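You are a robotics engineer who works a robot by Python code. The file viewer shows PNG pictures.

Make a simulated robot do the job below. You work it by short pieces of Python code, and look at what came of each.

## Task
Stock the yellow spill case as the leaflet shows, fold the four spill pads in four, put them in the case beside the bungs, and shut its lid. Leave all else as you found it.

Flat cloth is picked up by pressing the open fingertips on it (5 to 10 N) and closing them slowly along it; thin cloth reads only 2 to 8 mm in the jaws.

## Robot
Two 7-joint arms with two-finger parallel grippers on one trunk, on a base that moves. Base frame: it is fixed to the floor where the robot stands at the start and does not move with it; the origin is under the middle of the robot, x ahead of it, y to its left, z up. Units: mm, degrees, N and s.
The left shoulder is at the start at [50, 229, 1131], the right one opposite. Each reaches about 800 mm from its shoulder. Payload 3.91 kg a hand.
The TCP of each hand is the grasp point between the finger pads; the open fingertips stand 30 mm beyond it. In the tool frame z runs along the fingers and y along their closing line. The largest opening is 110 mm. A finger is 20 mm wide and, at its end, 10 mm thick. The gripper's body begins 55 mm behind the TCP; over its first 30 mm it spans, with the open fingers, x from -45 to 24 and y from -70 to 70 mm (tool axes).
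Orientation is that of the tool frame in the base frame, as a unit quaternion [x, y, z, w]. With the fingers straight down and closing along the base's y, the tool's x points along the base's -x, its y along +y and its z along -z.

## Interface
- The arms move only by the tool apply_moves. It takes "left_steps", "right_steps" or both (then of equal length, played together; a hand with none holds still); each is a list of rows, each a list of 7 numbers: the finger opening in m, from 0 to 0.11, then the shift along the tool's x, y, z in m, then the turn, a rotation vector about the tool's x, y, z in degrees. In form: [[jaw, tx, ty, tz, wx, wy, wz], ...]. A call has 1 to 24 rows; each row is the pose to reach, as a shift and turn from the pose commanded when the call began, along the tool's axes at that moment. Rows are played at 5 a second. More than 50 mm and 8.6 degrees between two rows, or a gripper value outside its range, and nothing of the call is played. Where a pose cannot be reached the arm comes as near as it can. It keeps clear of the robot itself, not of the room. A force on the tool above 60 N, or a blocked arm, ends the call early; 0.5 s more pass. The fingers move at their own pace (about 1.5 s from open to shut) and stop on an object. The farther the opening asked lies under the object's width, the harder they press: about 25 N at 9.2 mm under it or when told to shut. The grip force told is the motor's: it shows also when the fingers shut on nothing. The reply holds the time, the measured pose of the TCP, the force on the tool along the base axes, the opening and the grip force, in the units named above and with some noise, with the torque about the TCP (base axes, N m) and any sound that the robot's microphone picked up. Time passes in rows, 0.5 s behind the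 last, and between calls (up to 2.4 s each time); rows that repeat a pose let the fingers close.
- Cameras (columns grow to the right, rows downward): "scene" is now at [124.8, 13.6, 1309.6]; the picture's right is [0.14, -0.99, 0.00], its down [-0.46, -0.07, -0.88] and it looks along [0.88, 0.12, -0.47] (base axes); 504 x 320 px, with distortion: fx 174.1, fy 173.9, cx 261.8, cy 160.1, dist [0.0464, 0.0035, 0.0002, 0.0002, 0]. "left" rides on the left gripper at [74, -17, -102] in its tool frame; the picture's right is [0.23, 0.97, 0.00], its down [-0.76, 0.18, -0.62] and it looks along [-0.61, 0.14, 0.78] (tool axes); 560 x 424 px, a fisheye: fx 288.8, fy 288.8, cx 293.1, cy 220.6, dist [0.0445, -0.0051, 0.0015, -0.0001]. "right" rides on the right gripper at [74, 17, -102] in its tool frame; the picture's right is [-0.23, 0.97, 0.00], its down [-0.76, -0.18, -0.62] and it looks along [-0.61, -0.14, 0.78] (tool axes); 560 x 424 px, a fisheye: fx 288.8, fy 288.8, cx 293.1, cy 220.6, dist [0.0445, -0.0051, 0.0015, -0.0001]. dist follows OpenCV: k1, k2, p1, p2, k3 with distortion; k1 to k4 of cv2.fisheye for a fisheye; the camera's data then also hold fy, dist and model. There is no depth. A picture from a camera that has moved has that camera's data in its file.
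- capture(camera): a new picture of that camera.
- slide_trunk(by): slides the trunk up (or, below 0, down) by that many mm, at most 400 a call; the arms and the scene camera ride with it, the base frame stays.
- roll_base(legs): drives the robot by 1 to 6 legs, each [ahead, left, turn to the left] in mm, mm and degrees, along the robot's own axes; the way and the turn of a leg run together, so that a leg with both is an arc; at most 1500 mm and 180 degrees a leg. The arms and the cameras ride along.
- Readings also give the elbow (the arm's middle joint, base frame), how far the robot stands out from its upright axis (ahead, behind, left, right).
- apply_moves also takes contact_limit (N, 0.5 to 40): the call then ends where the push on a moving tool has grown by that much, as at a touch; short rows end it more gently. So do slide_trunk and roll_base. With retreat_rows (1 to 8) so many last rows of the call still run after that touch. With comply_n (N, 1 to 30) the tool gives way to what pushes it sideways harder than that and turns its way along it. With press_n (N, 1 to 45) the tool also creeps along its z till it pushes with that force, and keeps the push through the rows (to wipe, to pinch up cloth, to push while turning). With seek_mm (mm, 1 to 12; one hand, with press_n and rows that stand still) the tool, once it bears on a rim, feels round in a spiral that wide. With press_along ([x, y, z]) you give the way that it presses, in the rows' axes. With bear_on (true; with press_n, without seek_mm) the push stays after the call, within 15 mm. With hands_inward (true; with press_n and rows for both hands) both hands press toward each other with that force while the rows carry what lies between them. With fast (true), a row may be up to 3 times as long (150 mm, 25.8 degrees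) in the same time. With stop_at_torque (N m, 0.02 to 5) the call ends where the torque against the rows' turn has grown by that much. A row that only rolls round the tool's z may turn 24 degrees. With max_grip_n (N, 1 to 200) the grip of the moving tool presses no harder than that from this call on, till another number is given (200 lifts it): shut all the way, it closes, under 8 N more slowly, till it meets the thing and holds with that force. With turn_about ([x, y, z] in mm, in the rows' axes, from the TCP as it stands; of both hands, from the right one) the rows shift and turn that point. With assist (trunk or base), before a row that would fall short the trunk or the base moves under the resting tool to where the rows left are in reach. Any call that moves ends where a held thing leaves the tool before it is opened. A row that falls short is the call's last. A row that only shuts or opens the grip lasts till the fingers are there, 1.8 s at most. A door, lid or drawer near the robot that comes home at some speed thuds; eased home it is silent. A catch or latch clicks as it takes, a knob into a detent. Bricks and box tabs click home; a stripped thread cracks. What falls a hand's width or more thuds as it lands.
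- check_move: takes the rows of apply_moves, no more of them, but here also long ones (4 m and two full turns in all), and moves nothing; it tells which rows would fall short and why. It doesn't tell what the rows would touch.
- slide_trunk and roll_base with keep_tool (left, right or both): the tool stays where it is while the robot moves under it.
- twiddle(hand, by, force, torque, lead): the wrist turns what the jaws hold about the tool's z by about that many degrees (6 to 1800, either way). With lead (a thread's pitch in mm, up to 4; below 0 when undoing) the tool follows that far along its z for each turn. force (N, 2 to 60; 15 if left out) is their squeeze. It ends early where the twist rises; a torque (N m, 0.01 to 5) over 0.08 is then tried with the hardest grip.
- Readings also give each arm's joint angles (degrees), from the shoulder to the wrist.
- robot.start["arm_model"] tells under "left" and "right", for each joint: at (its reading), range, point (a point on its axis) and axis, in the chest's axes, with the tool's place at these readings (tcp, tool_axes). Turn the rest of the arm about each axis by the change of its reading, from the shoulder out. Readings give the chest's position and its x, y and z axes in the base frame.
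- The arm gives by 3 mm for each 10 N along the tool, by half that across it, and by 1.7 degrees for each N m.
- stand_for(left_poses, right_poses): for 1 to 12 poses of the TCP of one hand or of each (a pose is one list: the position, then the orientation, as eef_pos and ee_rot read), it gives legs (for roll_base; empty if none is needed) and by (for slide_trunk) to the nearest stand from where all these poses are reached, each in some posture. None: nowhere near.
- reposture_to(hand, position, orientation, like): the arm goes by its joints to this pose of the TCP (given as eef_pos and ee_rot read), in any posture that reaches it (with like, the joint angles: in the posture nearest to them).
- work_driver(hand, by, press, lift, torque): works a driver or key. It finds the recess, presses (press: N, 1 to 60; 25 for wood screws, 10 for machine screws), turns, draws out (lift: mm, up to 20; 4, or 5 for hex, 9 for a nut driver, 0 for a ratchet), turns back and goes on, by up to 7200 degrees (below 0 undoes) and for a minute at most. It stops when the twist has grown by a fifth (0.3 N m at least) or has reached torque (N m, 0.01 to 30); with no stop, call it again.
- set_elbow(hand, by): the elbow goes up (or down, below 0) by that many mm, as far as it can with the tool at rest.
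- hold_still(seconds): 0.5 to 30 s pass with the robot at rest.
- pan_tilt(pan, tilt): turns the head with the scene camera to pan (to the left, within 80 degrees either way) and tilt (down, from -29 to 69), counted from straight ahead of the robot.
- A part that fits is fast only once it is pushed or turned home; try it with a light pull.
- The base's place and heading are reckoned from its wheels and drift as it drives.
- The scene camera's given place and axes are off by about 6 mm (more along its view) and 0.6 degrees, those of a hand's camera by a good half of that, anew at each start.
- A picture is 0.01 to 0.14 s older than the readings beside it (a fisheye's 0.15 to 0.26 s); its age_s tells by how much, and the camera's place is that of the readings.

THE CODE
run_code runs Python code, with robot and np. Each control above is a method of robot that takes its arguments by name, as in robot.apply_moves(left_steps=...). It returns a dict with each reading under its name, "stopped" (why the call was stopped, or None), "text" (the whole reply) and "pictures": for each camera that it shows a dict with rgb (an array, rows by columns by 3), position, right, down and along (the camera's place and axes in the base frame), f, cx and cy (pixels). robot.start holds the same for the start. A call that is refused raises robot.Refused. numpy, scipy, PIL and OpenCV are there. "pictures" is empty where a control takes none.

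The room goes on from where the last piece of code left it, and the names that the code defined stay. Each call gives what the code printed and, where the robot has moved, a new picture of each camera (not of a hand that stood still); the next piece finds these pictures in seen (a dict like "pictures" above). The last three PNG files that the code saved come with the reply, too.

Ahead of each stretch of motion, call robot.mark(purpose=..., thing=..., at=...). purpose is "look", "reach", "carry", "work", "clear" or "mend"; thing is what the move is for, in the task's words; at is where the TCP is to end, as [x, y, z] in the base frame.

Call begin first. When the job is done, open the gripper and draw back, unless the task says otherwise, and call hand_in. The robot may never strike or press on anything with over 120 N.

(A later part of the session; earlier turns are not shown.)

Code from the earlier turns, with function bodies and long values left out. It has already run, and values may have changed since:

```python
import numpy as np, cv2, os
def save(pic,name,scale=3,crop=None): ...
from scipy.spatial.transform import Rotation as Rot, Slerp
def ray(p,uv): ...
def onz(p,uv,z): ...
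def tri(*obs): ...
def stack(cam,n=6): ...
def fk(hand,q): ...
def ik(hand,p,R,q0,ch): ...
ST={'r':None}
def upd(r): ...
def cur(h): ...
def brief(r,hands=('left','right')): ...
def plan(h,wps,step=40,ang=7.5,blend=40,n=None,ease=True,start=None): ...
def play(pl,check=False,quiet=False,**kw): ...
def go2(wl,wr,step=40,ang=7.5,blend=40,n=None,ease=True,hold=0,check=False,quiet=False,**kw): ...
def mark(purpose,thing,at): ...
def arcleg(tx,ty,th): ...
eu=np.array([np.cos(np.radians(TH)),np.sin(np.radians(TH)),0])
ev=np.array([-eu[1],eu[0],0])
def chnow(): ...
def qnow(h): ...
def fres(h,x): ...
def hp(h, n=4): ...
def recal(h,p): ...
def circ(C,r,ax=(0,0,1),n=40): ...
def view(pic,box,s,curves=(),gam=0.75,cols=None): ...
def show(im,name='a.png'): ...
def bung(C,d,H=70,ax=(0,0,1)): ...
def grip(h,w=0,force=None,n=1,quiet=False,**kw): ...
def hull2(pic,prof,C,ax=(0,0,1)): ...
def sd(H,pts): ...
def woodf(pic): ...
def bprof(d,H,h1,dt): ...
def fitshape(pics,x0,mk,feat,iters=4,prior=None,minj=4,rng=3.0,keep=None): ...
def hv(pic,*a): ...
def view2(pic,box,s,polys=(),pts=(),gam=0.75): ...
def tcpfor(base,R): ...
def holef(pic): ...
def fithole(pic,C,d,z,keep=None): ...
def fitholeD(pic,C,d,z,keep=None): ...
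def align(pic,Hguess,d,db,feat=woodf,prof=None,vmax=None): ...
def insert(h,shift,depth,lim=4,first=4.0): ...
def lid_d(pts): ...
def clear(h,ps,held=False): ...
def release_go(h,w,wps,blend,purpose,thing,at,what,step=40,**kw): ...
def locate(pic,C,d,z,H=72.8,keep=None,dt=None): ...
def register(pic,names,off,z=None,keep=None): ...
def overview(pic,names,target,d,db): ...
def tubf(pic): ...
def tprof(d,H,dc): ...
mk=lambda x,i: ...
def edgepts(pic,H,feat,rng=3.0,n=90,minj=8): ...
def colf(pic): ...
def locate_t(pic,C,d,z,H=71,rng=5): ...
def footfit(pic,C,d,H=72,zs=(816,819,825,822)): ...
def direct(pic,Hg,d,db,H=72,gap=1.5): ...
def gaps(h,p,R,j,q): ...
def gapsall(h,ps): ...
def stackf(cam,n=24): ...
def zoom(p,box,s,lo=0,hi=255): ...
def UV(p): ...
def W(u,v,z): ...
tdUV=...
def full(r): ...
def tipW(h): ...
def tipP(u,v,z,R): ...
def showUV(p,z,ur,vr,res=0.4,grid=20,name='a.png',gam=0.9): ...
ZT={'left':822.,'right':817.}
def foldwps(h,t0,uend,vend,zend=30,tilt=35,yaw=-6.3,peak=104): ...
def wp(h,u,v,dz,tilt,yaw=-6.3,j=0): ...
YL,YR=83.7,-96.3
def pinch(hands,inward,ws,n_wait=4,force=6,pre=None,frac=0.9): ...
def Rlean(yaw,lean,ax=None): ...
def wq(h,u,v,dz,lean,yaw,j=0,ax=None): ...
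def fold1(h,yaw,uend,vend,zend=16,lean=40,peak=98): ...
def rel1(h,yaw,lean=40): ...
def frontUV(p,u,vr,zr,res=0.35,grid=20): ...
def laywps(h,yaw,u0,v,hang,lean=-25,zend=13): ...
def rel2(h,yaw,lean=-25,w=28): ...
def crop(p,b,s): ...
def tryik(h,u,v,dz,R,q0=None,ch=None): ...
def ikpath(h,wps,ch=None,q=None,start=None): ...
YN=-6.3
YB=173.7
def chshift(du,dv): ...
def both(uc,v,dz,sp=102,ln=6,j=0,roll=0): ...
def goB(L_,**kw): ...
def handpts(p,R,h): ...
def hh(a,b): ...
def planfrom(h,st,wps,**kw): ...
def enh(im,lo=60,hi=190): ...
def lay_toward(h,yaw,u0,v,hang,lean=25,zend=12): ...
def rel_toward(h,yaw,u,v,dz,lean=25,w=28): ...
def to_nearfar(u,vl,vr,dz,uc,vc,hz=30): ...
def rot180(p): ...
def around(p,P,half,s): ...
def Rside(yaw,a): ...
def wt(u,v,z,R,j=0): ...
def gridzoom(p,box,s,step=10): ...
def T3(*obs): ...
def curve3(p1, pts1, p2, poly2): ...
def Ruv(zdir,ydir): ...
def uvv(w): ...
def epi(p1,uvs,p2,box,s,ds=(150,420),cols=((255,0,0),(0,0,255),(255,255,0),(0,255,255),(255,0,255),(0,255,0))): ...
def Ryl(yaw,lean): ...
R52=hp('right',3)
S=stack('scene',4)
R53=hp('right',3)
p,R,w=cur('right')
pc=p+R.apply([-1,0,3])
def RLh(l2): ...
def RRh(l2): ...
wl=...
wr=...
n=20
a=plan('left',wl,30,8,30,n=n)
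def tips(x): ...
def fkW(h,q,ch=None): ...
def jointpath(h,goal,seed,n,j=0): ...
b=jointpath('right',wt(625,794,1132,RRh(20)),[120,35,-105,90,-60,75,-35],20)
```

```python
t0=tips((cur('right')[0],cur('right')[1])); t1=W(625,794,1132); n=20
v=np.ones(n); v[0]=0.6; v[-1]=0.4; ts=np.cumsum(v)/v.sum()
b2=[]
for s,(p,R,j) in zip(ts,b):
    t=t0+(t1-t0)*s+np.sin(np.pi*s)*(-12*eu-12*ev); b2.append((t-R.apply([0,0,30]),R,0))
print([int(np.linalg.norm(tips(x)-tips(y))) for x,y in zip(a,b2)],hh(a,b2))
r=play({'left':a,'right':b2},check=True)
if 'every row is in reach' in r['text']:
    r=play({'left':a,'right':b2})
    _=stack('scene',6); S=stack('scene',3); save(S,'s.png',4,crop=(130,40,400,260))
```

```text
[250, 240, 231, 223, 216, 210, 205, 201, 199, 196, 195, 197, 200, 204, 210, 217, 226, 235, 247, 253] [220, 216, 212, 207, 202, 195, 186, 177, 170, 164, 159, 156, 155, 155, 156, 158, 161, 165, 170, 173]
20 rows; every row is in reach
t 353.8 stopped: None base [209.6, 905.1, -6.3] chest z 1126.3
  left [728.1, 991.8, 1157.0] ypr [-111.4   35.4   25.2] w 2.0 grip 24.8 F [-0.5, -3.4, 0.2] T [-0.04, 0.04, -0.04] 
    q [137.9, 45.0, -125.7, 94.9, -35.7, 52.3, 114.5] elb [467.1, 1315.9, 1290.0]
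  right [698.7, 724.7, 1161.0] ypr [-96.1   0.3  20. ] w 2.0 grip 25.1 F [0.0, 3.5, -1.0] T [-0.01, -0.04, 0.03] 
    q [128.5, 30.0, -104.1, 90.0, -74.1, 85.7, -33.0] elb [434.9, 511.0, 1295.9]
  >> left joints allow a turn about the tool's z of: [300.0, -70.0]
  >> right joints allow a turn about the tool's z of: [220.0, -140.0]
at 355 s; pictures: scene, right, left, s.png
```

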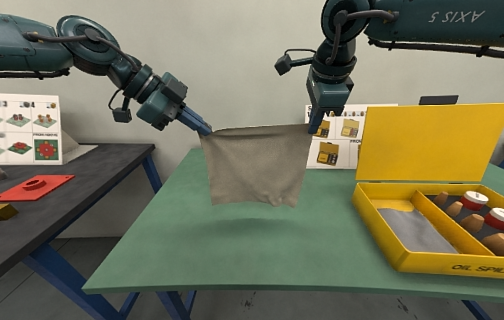

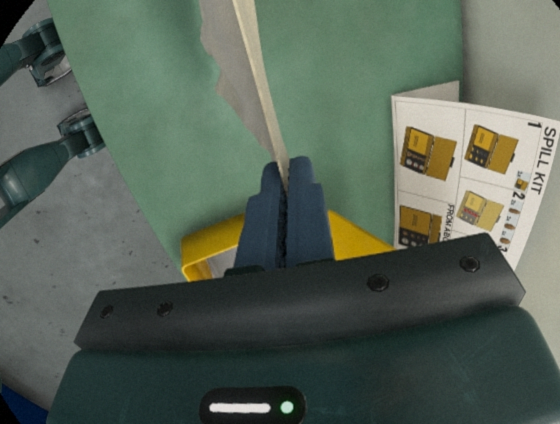

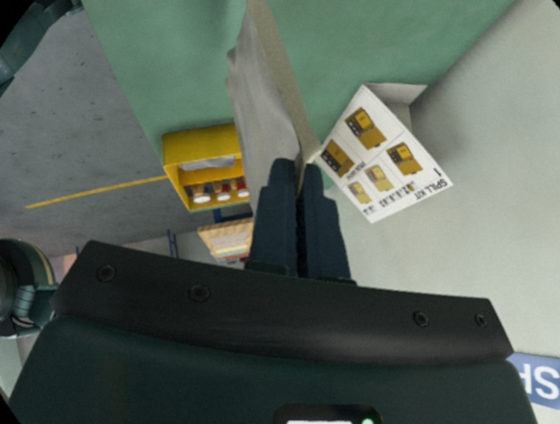

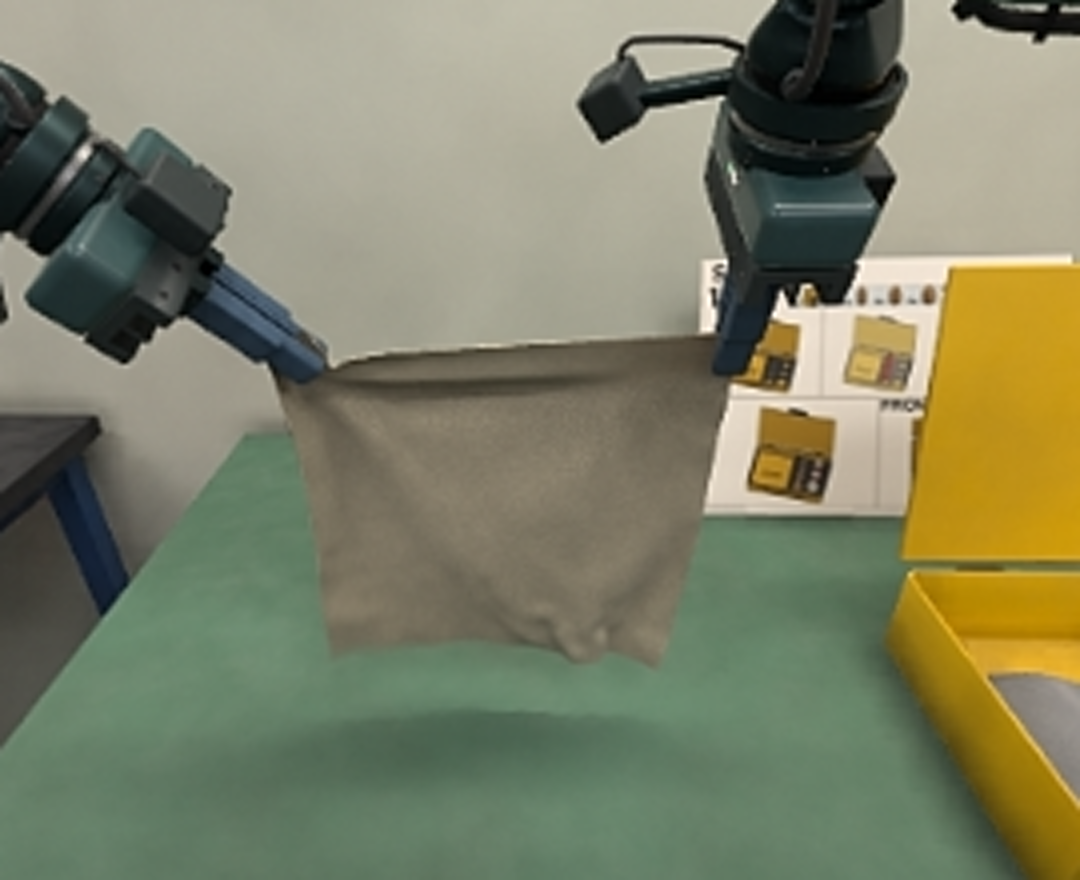

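```python
def hold2(u,h,l2,j=0,sp=249,vc=920.5):
    return wt(u,vc+sp/2,ZT['left']+h-2,RLh(l2),j),wt(u,vc-sp/2,ZT['right']+h,RRh(l2),j)
mark('work','cream spill pad',W(570,920,915))
Lw=[hold2(545,305,12),hold2(488,290,6),hold2(488,277,5),hold2(525,252,3),hold2(645,133,0),hold2(620,112,6),hold2(575,66,16)]
n=len(plan('right',[x[1] for x in Lw],22,7.5,14))
a=plan('left',[x[0] for x in Lw],22,7.5,14,n=n); b=plan('right',[x[1] for x in Lw],22,7.5,14,n=n)
print(n,[int(np.linalg.norm(tips(x)-tips(y))) for x,y in zip(a,b)])
print([np.round(UV(tips(x))[[0,2]]).astype(int).tolist() for x in b])
r=play({'left':a,'right':b},check=True)
```

```text
22 [250, 249, 249, 249, 249, 249, 249, 249, 249, 249, 249, 249, 249, 249, 249, 249, 249, 249, 249, 249, 249, 249]
[[613, 1131], [590, 1128], [568, 1125], [545, 1121], [523, 1116], [500, 1110], [489, 1096], [505, 1082], [523, 1070], [539, 1055], [554, 1040], [569, 1025], [585, 1010], [600, 994], [616, 979], [631, 964], [639, 946], [624, 932], [609, 918], [595, 903], [581, 889], [575, 883]]
22 rows; every row is in reach
at 356 s; pictures: scene
```

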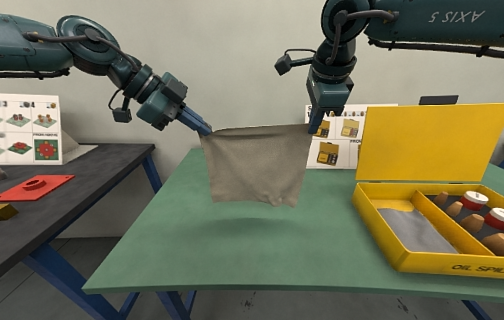

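```python
S=stack('scene',3)
for px in ((214,206),(296,208)):
    d=ray(S,np.array(px,float)); s=(625-UV(S['position'])[0])/(d@eu); print(np.round(UV(S['position']+s*d)))
r=play({'left':a,'right':b})
S=stack('scene',3); L24=hp('left',2); R54=hp('right',2); save(S,'s.png',4,crop=(130,100,400,300))
show(np.vstack([tdUV(p,820,(440,680),(730,1110),0.45,20,1.0) for p in (R54,S)]),'a.png')
```

```text
[ 625. 1073.  882.]
[625. 812. 872.]
t 361.0 stopped: None base [209.6, 905.1, -6.3] chest z 1125.8
  left [679.8, 996.8, 909.3] ypr [-108.3   36.4   19.9] w 2.0 grip 24.9 F [-0.3, -1.3, 0.1] T [-0.01, 0.05, 0.01] 
    q [110.2, 52.5, -129.5, 111.3, -61.8, 26.8, 119.9] elb [499.1, 1342.0, 1183.1]
  right [648.7, 730.8, 911.5] ypr [-96.1  -0.1  15.7] w 2.0 grip 25.1 F [-0.3, 1.7, -0.6] T [-0.04, -0.01, 0.02] 
    q [109.6, 33.6, -119.3, 112.3, -97.8, 63.6, -10.4] elb [468.0, 488.9, 1206.0]
  >> left joints allow a turn about the tool's z of: [300.0, -70.0]
  >> right joints allow a turn about the tool's z of: [180.0, -160.0]
at 361 s; pictures: scene, right, left, s.png, a.png
```

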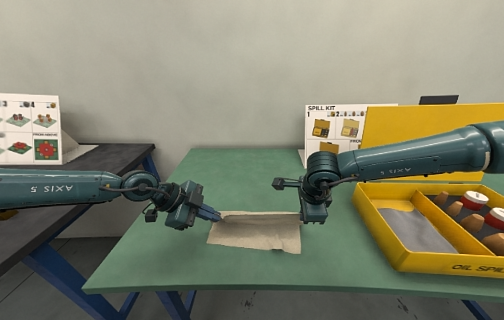

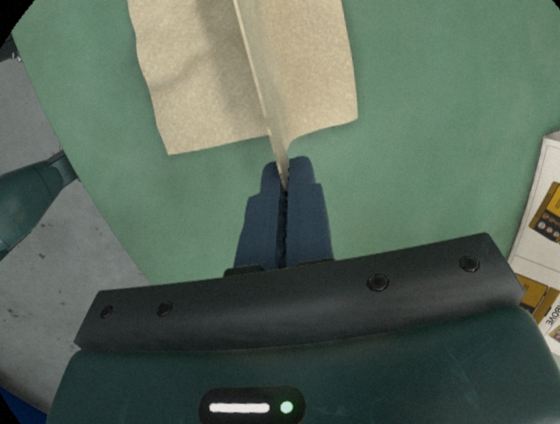

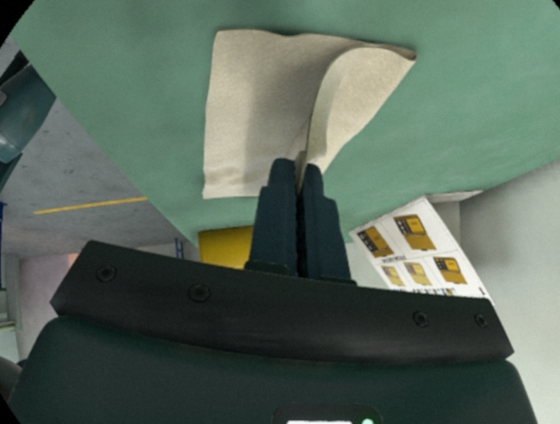

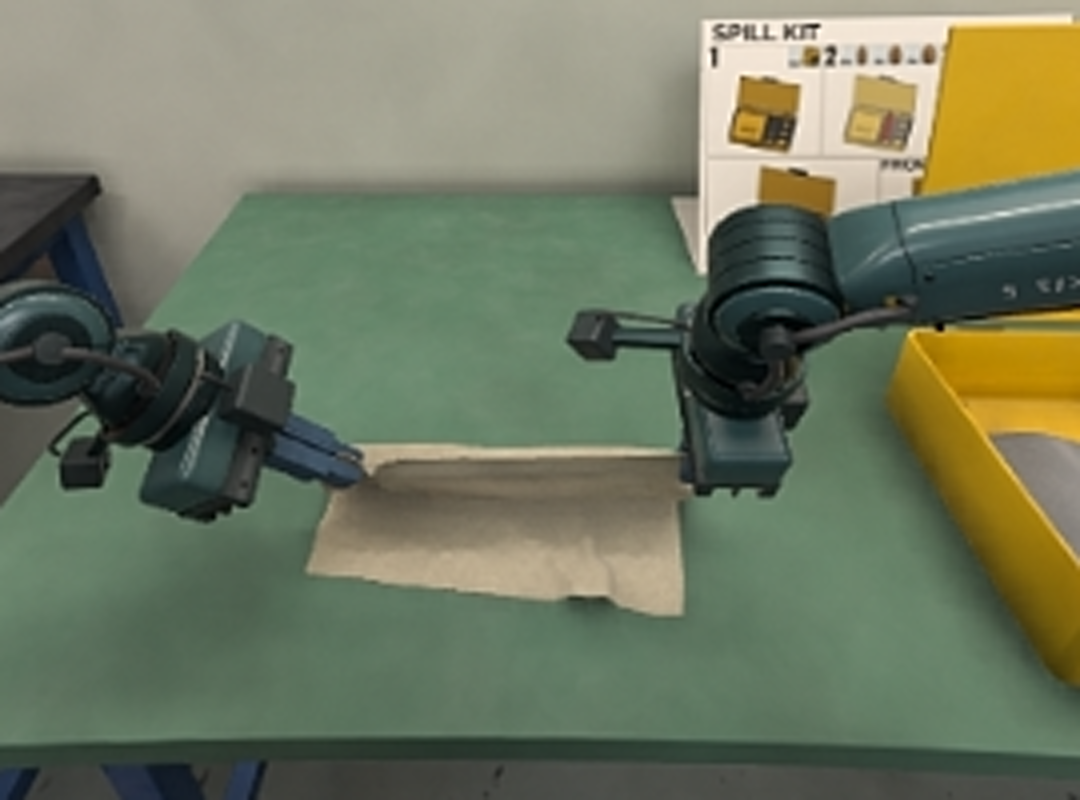

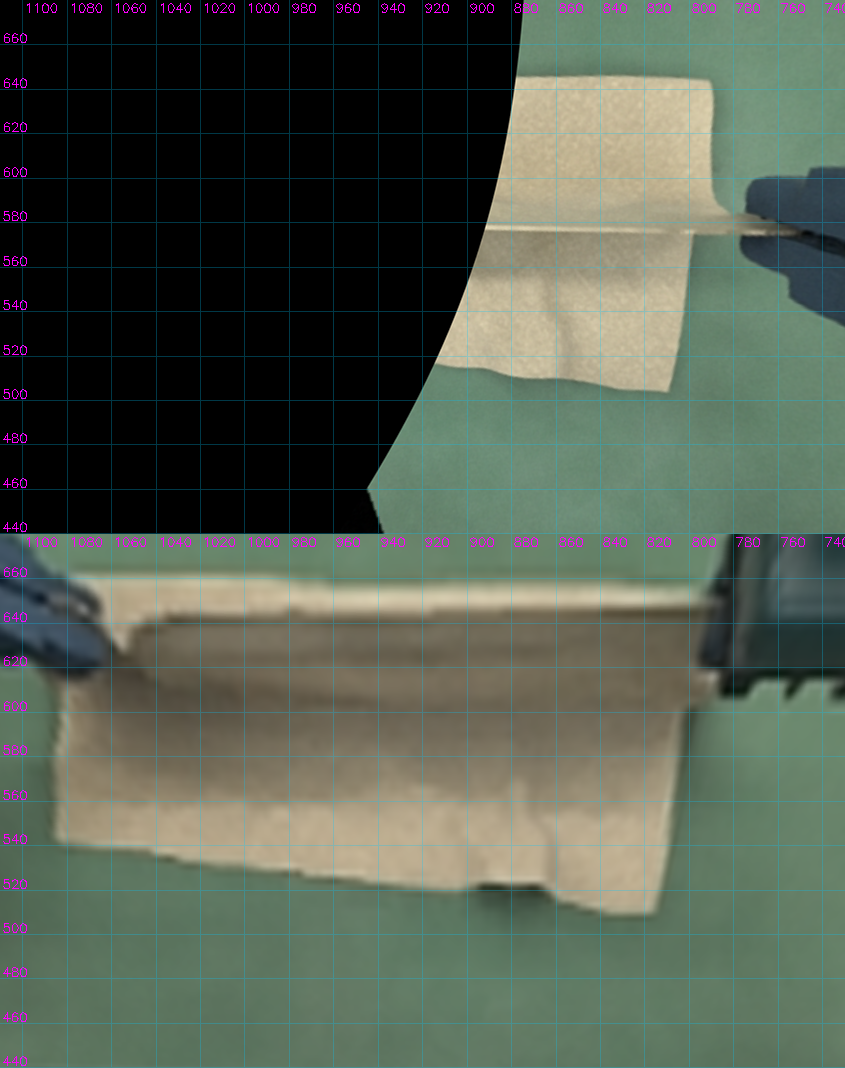

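```python
Rz=lambda a:Rot.from_euler('z',a,degrees=True)
Lf=wt(555,1060,ZT['left']+11,Rz(-7)*RLh(22)); Rf=wt(525,816,ZT['right']+12,Rz(-7)*RRh(25))
print('lowest hand point',handpts(Lf[0],Lf[1],'left')[:,2].min(),handpts(Rf[0],Rf[1],'right')[:,2].min())
mark('work','cream spill pad',W(535,938,858))
if handpts(Lf[0],Lf[1],'left')[:,2].min()>832:
    r=go2([Lf],[Rf],step=16,n=6)
    S=stack('scene',3); L24=hp('left',2); R54=hp('right',2); save(S,'s.png',4,crop=(130,100,400,300))
    show(np.vstack([tdUV(p,822,(440,680),(730,1110),0.45,20,1.0) for p in (R54,L24)]),'a.png')
```

```text
lowest hand point 850.2597428034175 879.8006772348086
t 362.5 stopped: None base [209.6, 905.1, -6.3] chest z 1123.6
  left [662.3, 1014.8, 854.9] ypr [-119.7   34.4   27.2] w 2.0 grip 25.1 F [-0.4, -0.8, 0.2] T [-0.02, 0.04, 0.03] 
    q [98.5, 57.7, -125.9, 111.6, -66.2, 23.0, 105.3] elb [487.9, 1360.1, 1138.1]
  right [598.9, 757.3, 856.1] ypr [-103.6   -0.4   25.3] w 2.0 grip 24.8 F [0.1, 1.0, -0.2] T [-0.06, 0.03, 0.03] 
    q [102.8, 27.5, -123.5, 124.2, -122.7, 68.7, 23.8] elb [492.9, 514.9, 1175.1]
  >> left joints allow a turn about the tool's z of: [280.0, -100.0]
  >> right joints allow a turn about the tool's z of: [200.0, -210.0]
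at 363 s; pictures: scene, right, left, s.png, a.png
```

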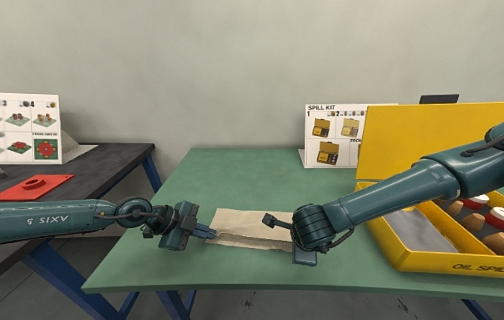

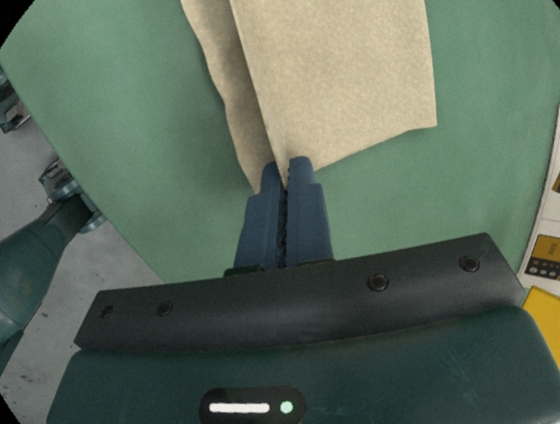

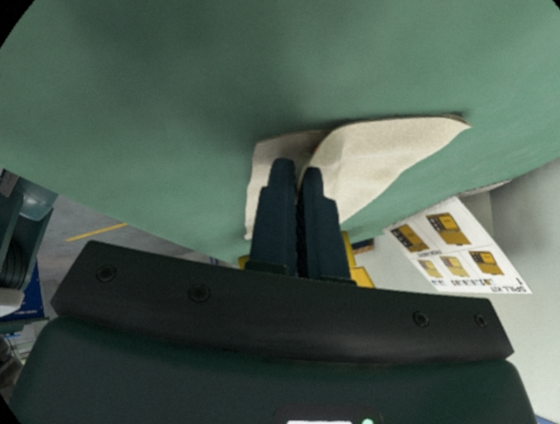

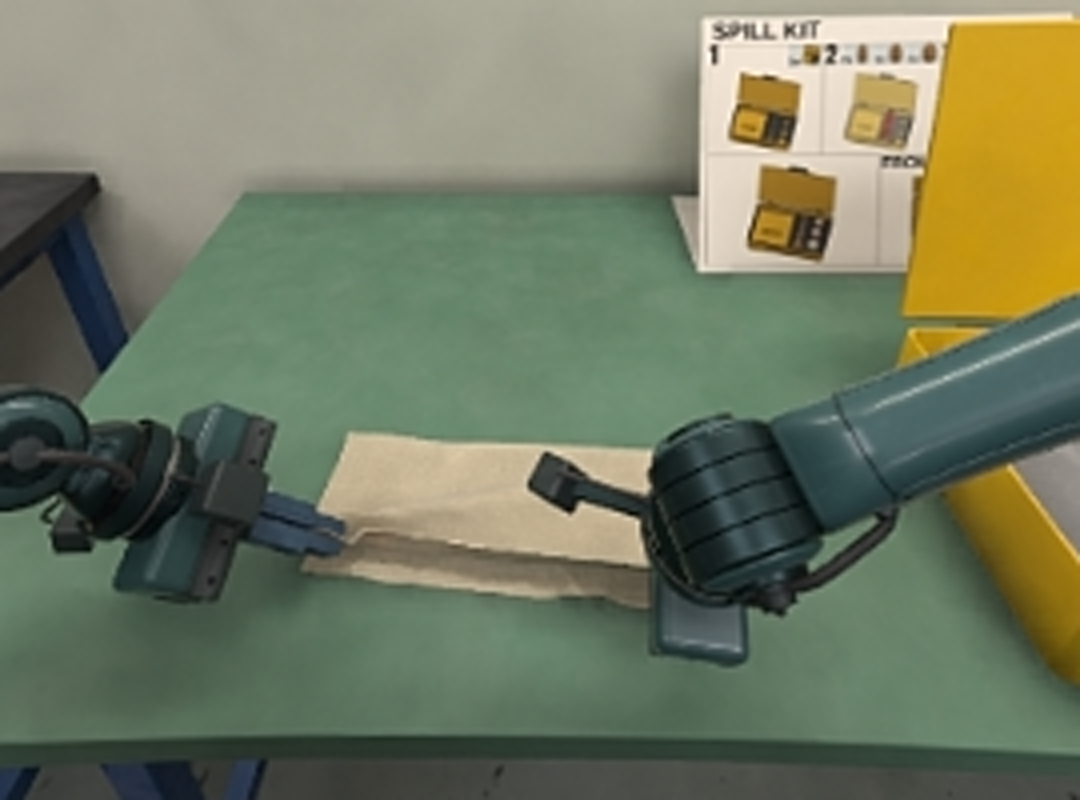

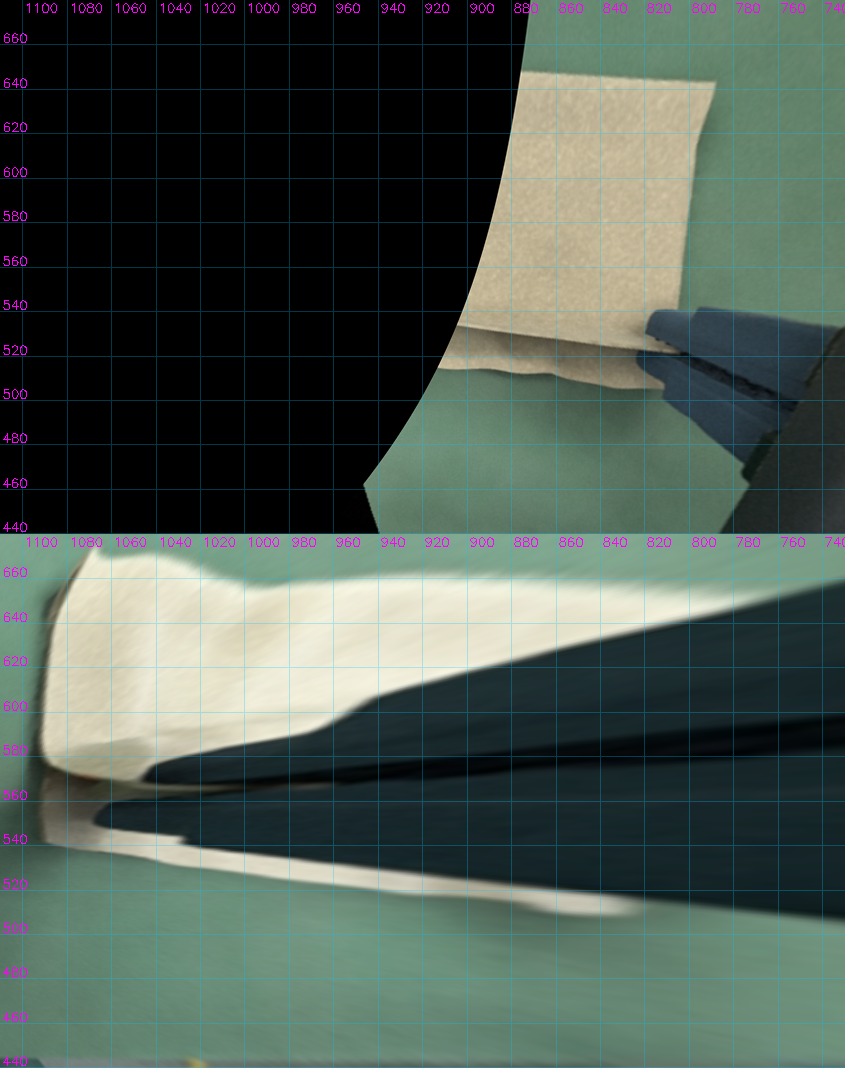

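```python
mark('reach','cream spill pad',W(587,937,878))
def relp(h,u,v,dz,Rf):
    return [wt(u-2,v,ZT[h]+dz+2,Rf(1),14),wt(u-7,v,ZT[h]+dz+6,Rf(1),26),wt(u-16,v+(4 if h=='left' else -2),ZT[h]+dz+20,Rf(0.9),30),wt(u-20,v+(8 if h=='left' else -3),ZT[h]+dz+40,Rf(0.7),34)]
a=relp('left',555,1060,11,lambda f:Rz(-7)*RLh(22*f)); b=relp('right',525,816,12,lambda f:Rz(-7)*RRh(25*f))
def nf(uc,vc,dz,ang,sp,ln,j):
    d=np.array([np.cos(np.radians(ang)),np.sin(np.radians(ang))]); pl=np.array([uc,vc])+d*sp/2; pr=np.array([uc,vc])-d*sp/2
    return wt(*pl,ZT['left']+dz,Rz(ang)*Rlean(YB,-ln),j),wt(*pr,ZT['right']+dz,Rz(ang)*Rlean(YN,ln),j)
fl,fr=nf(587,937,28,-6.5,96,8,40)
wl=[wt(600,1060,900,Ryl(215,18),38),wt(642,985,880,Rz(-6.5)*Rlean(YB+5,-8),40),fl]
wr=[wt(505,825,890,Rlean(YR+25,12),38),wt(525,880,880,Rlean(YN-22,9),40),wt(535,925,865,Rz(-6.5)*Rlean(YN,8),40),fr]
n=16
a+=planfrom('left',a[-1],wl,step=40,ang=8,blend=30,n=n); b+=planfrom('right',b[-1],wr,step=40,ang=8,blend=30,n=n)
g=hh(a,b); print(g)
r=play({'left':a,'right':b},check=True)
if min(g)>=20 and 'every row is in reach' in r['text']:
    r=play({'left':a,'right':b}); print(tipW('left'),tipW('right'))
    L25=hp('left',3); R55=hp('right',3)
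    show(np.vstack([tdUV(p,820,(480,690),(760,1120),0.4,20,1.0) for p in (L25,R55)]),'a.png')
```

```text
[166, 166, 171, 176, 170, 161, 157, 157, 160, 159, 143, 129, 110, 87, 61, 41, 31, 31, 31, 30]
20 rows; every row is in reach
t 367.2 stopped: None base [209.6, 905.1, -6.3] chest z 1126.8
  left [735.2, 856.0, 879.1] ypr [167.4   8.3   0.3] w 40.5 grip 0.1 F [0.0, -0.2, -0.3] T [0.03, 0.01, 0.0] 
    q [95.1, 1.4, -114.0, 55.8, -65.6, 79.3, 42.9] elb [587.9, 1083.0, 1146.1]
  right [633.4, 880.3, 873.9] ypr [-12.9   8.   -0.4] w 39.6 grip 0.2 F [-0.4, 0.5, -0.3] T [-0.06, -0.04, 0.02] 
    q [101.5, 6.7, -114.6, 95.8, -88.7, 67.0, -85.4] elb [532.8, 622.0, 1179.9]
  >> left joints allow a turn about the tool's z of: [210.0, -140.0]
  >> right joints allow a turn about the tool's z of: [260.0, -80.0]
[634.1 930.7 849.4] [538.8 942.9 844.2]
at 367 s; pictures: scene, right, left, a.png
```

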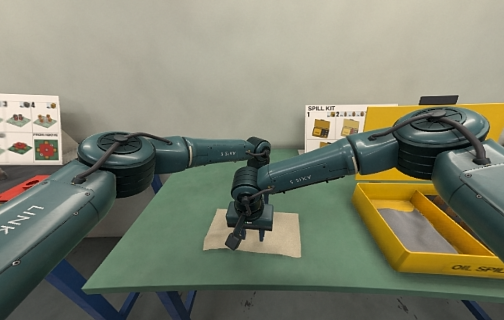

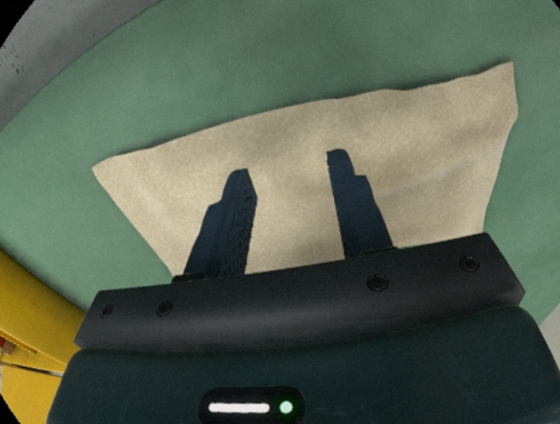

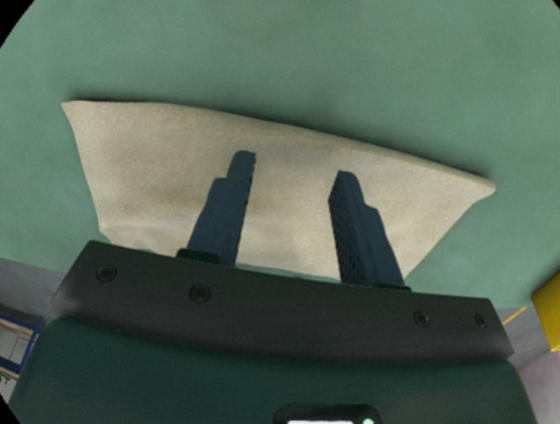

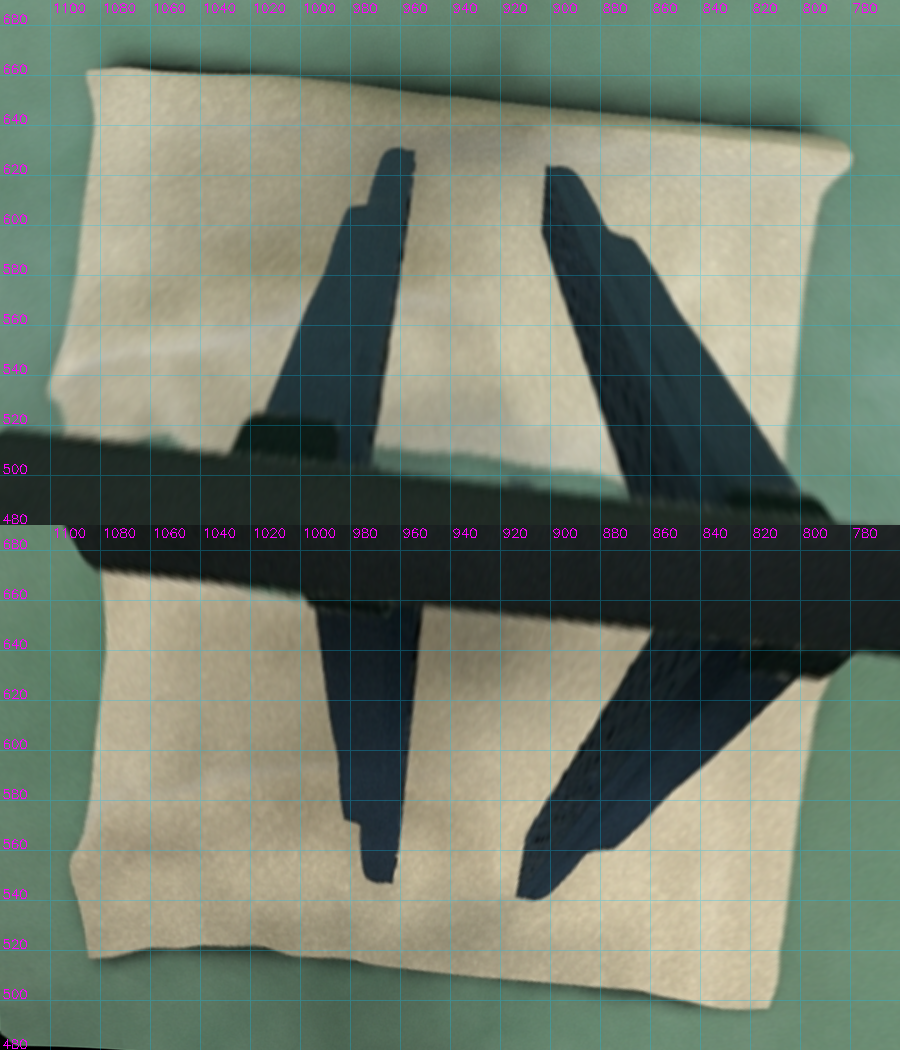

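```python
fl,fr=nf(587,943,6,-6.2,93,8,40)
r=go2([fl],[fr],n=2,quiet=True)
mark('work','cream spill pad',W(587,943,848))
r=pinch(['left','right'],{'left':[0,0,0],'right':[0,0,0]},[37,33,29,25,21,17,14,11,8,0,0],n_wait=3,force=7)
print(tipW('left'),tipW('right'))
```

```text
t 377.8 stopped: None base [209.6, 905.1, -6.3] chest z 1126.8
  left [733.5, 863.6, 853.2] ypr [167.1   7.3   0. ] w 3.7 grip 25.0 F [0.4, -0.5, 6.6] T [0.0, 0.0, -0.01] 
    q [93.0, 2.4, -115.3, 57.4, -67.8, 76.0, 43.2] elb [590.1, 1089.1, 1134.2]
  right [636.2, 884.7, 849.5] ypr [-12.4   7.9   0.2] w 2.4 grip 10.7 F [-0.2, -0.4, 7.8] T [-0.11, 0.02, 0.02] 
    q [98.3, 5.5, -115.9, 93.5, -91.1, 64.9, -85.7] elb [536.1, 627.0, 1163.1]
  >> left joints allow a turn about the tool's z of: [210.0, -140.0]
  >> right joints allow a turn about the tool's z of: [260.0, -80.0]
[632.2 938.2 823.4] [541.1 947.9 819.8]
at 378 s; pictures: scene, right, left
```

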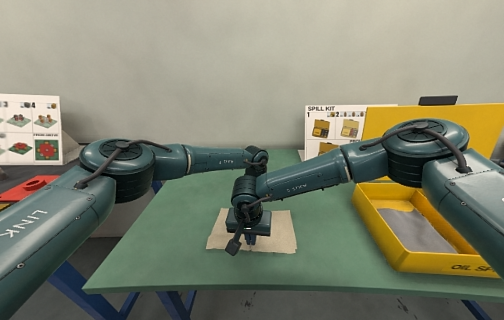

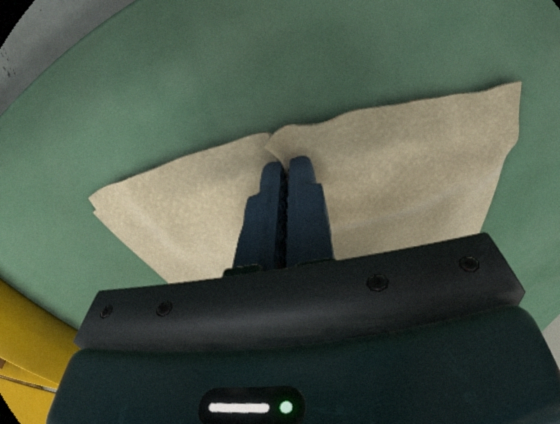

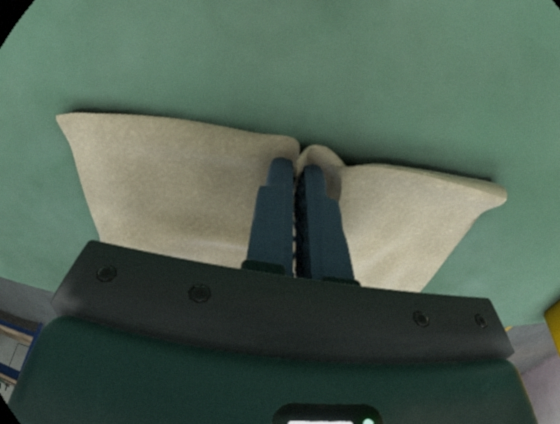

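```python
mark('work','cream spill pad',W(560,950,1030))
Lw=[nf(587,943,55,-6,92,8,0),nf(580,945,140,-3,92,8,0),nf(560,950,182,-1,92,8,0)]
r=goB(Lw,step=22)
S=stack('scene',2); save(S,'s.png',5,crop=(170,80,340,250)); save(hp('right',1),'r.png',3,crop=(170,20,400,220))
```

```text
t 380.4 stopped: None base [209.6, 905.1, -6.3] chest z 1126.6
  left [710.9, 876.5, 1029.7] ypr [172.7   8.5  -0.4] w 3.7 grip 25.0 F [-0.1, 0.1, -0.4] T [0.01, 0.02, -0.03] 
    q [110.7, 8.6, -107.3, 66.5, -59.1, 91.5, 52.8] elb [573.9, 1122.9, 1229.9]
  right [609.8, 889.0, 1026.0] ypr [-7.2  8.   0. ] w 2.4 grip 10.7 F [0.0, 0.5, -0.7] T [-0.08, 0.0, 0.01] 
    q [115.5, 10.5, -101.1, 99.6, -74.1, 79.9, -93.1] elb [504.9, 605.0, 1255.9]
  >> left joints allow a turn about the tool's z of: [230.0, -130.0]
  >> right joints allow a turn about the tool's z of: [300.0, -80.0]
at 381 s; pictures: scene, right, left, s.png, r.png
```

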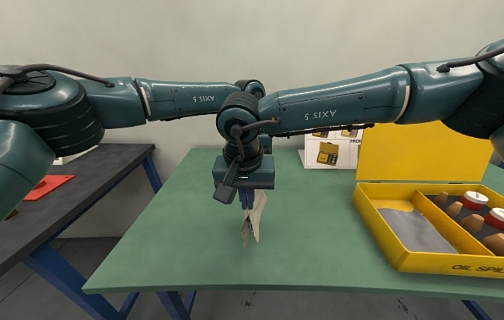

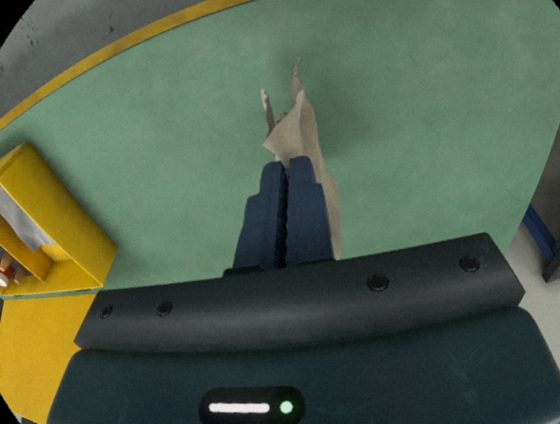

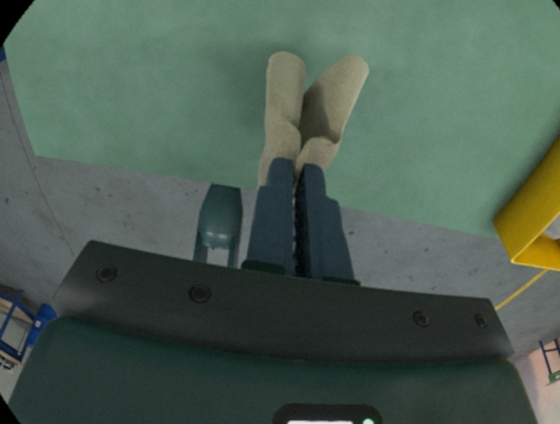

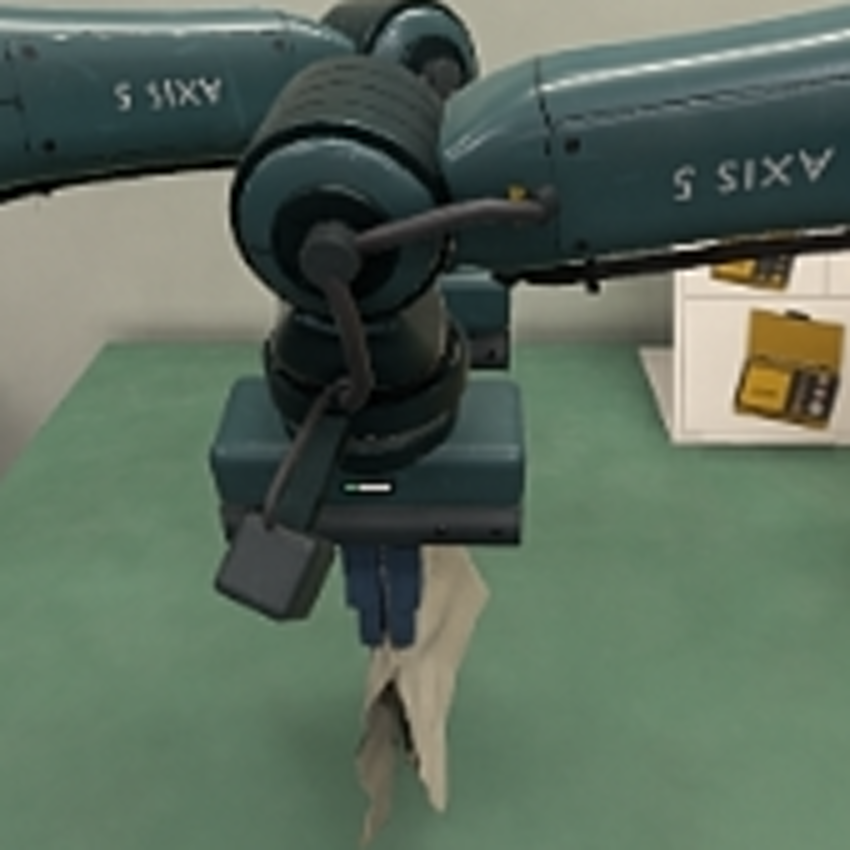

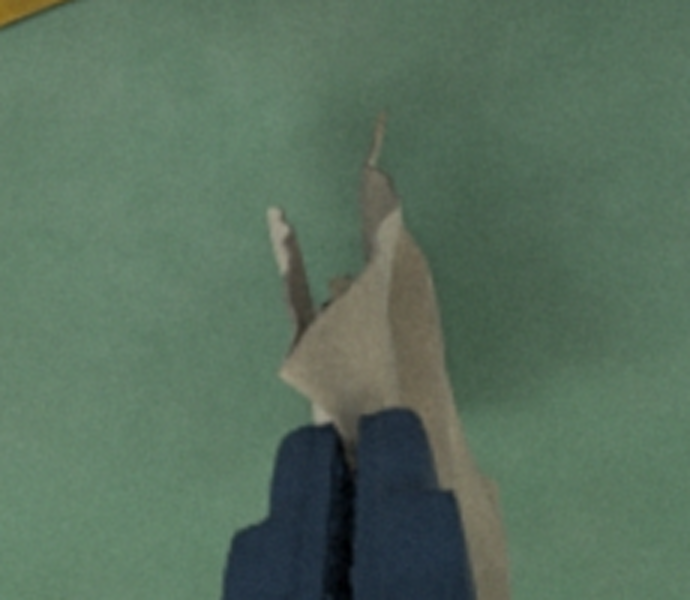

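```python
_=stack('scene',8); S=stack('scene',8); R56=hp('right',8); L26=hp('left',4)
def gam(im,g=0.6): return np.clip(255*(im/255.)**g,0,255).astype(np.uint8)
show(np.hstack([gam(gridzoom(S,(228,190,278,256),14)),gam(gridzoom(R56,(245,45,335,177),7))]),'a.png')
print(tipW('left'),tipW('right'))
for px in ((262,90),(297,58),(283,114)):
    print(px,[np.round(UV(onz(R56,np.array(px,float),z))).tolist() for z in (850,870,890,920,950)])
```

```text
[ 607.6  948.4 1000. ] [514.4 949.6 996.3]
(262, 90) [[517.0, 926.0, 850.0], [510.0, 929.0, 870.0], [503.0, 932.0, 890.0], [492.0, 937.0, 920.0], [482.0, 942.0, 950.0]]
(297, 58) [[495.0, 965.0, 850.0], [489.0, 965.0, 870.0], [484.0, 966.0, 890.0], [476.0, 966.0, 920.0], [468.0, 967.0, 950.0]]
(283, 114) [[547.0, 938.0, 850.0], [538.0, 941.0, 870.0], [528.0, 943.0, 890.0], [515.0, 946.0, 920.0], [501.0, 950.0, 950.0]]
at 381 s; pictures: a.png
```

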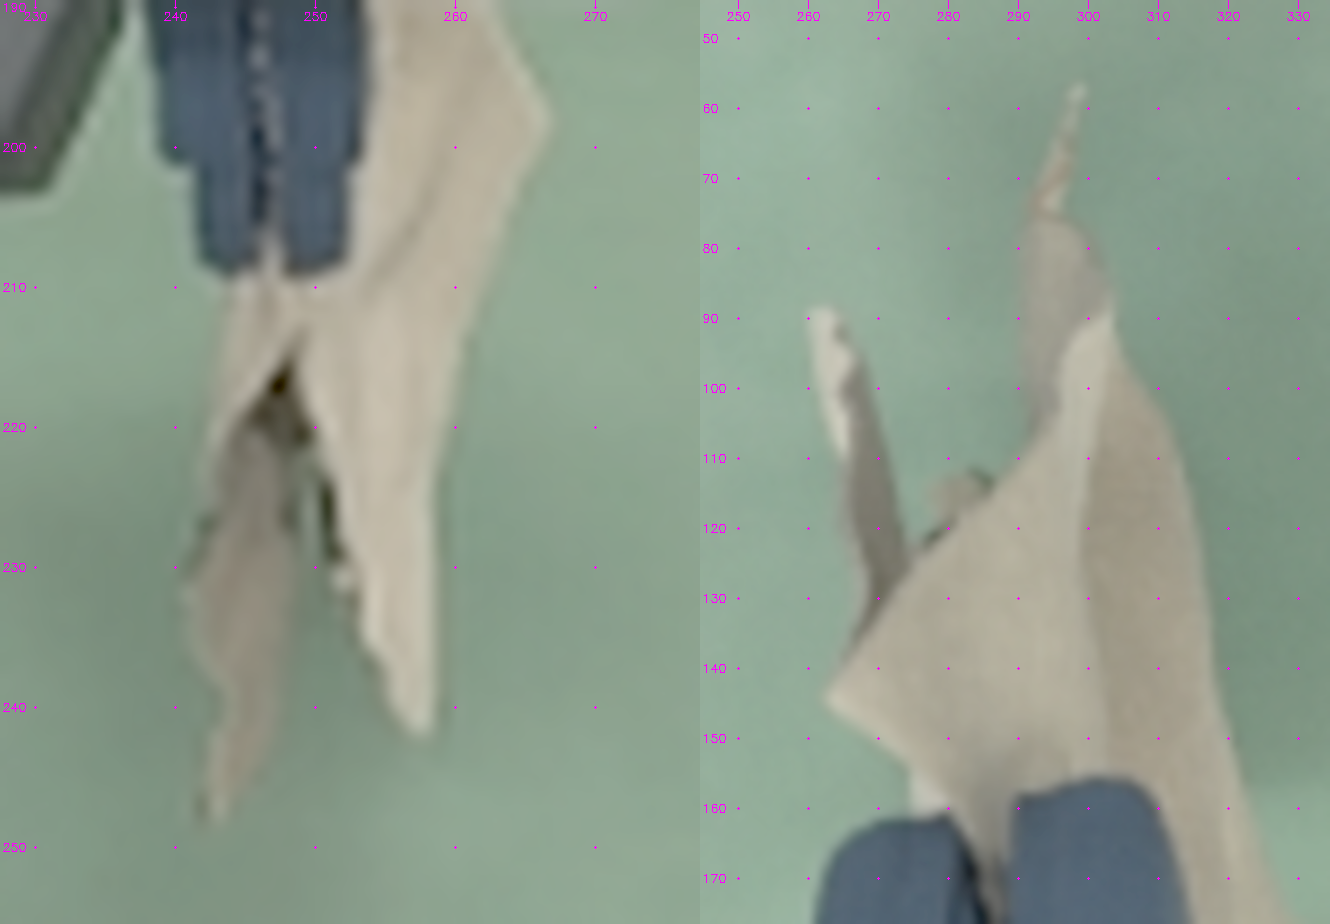

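```python
mark('carry','cream spill pad',W(558,543,1030))
b0=UV(np.r_[ST['r']['robot x, y, heading'][:2],0]); print(b0)
t=W(b0[0]-2,b0[1]-400,0)
r=upd(robot.roll_base(legs=[arcleg(t[0],t[1],-6.2)])); brief(r,('left','right'))
print(tipW('left'),tipW('right'))
S=stack('scene',3); L27=hp('left',2); R57=hp('right',2)
save(S,'s.png',4,crop=(170,110,420,280))
show(np.hstack([tdUV(p,903,(440,740),(340,620),0.5,20,0.9) for p in (L27,R57,S)]),'a.png')
```

```text
[110.6 922.4   0. ]
t 385.3 stopped: None base [165.0, 498.6, -6.4] chest z 1126.6
  left [665.6, 470.3, 1029.5] ypr [172.6   8.5  -0.4] w 3.7 grip 25.7 F [-0.1, 0.0, -0.4] T [0.04, 0.0, -0.04] 
    q [110.7, 8.6, -107.3, 66.6, -59.1, 91.4, 52.8] elb [529.0, 717.1, 1229.9]
  right [564.6, 482.6, 1025.6] ypr [-7.2  8.   0. ] w 2.4 grip 10.9 F [0.0, 0.5, -0.5] T [-0.07, 0.02, 0.01] 
    q [115.5, 10.5, -101.1, 99.6, -74.2, 79.8, -93.0] elb [460.1, 198.0, 1255.9]
[606.5 539.7 999.8] [513.4 540.7 995.9]
at 385 s; pictures: scene, right, left, s.png, a.png
```

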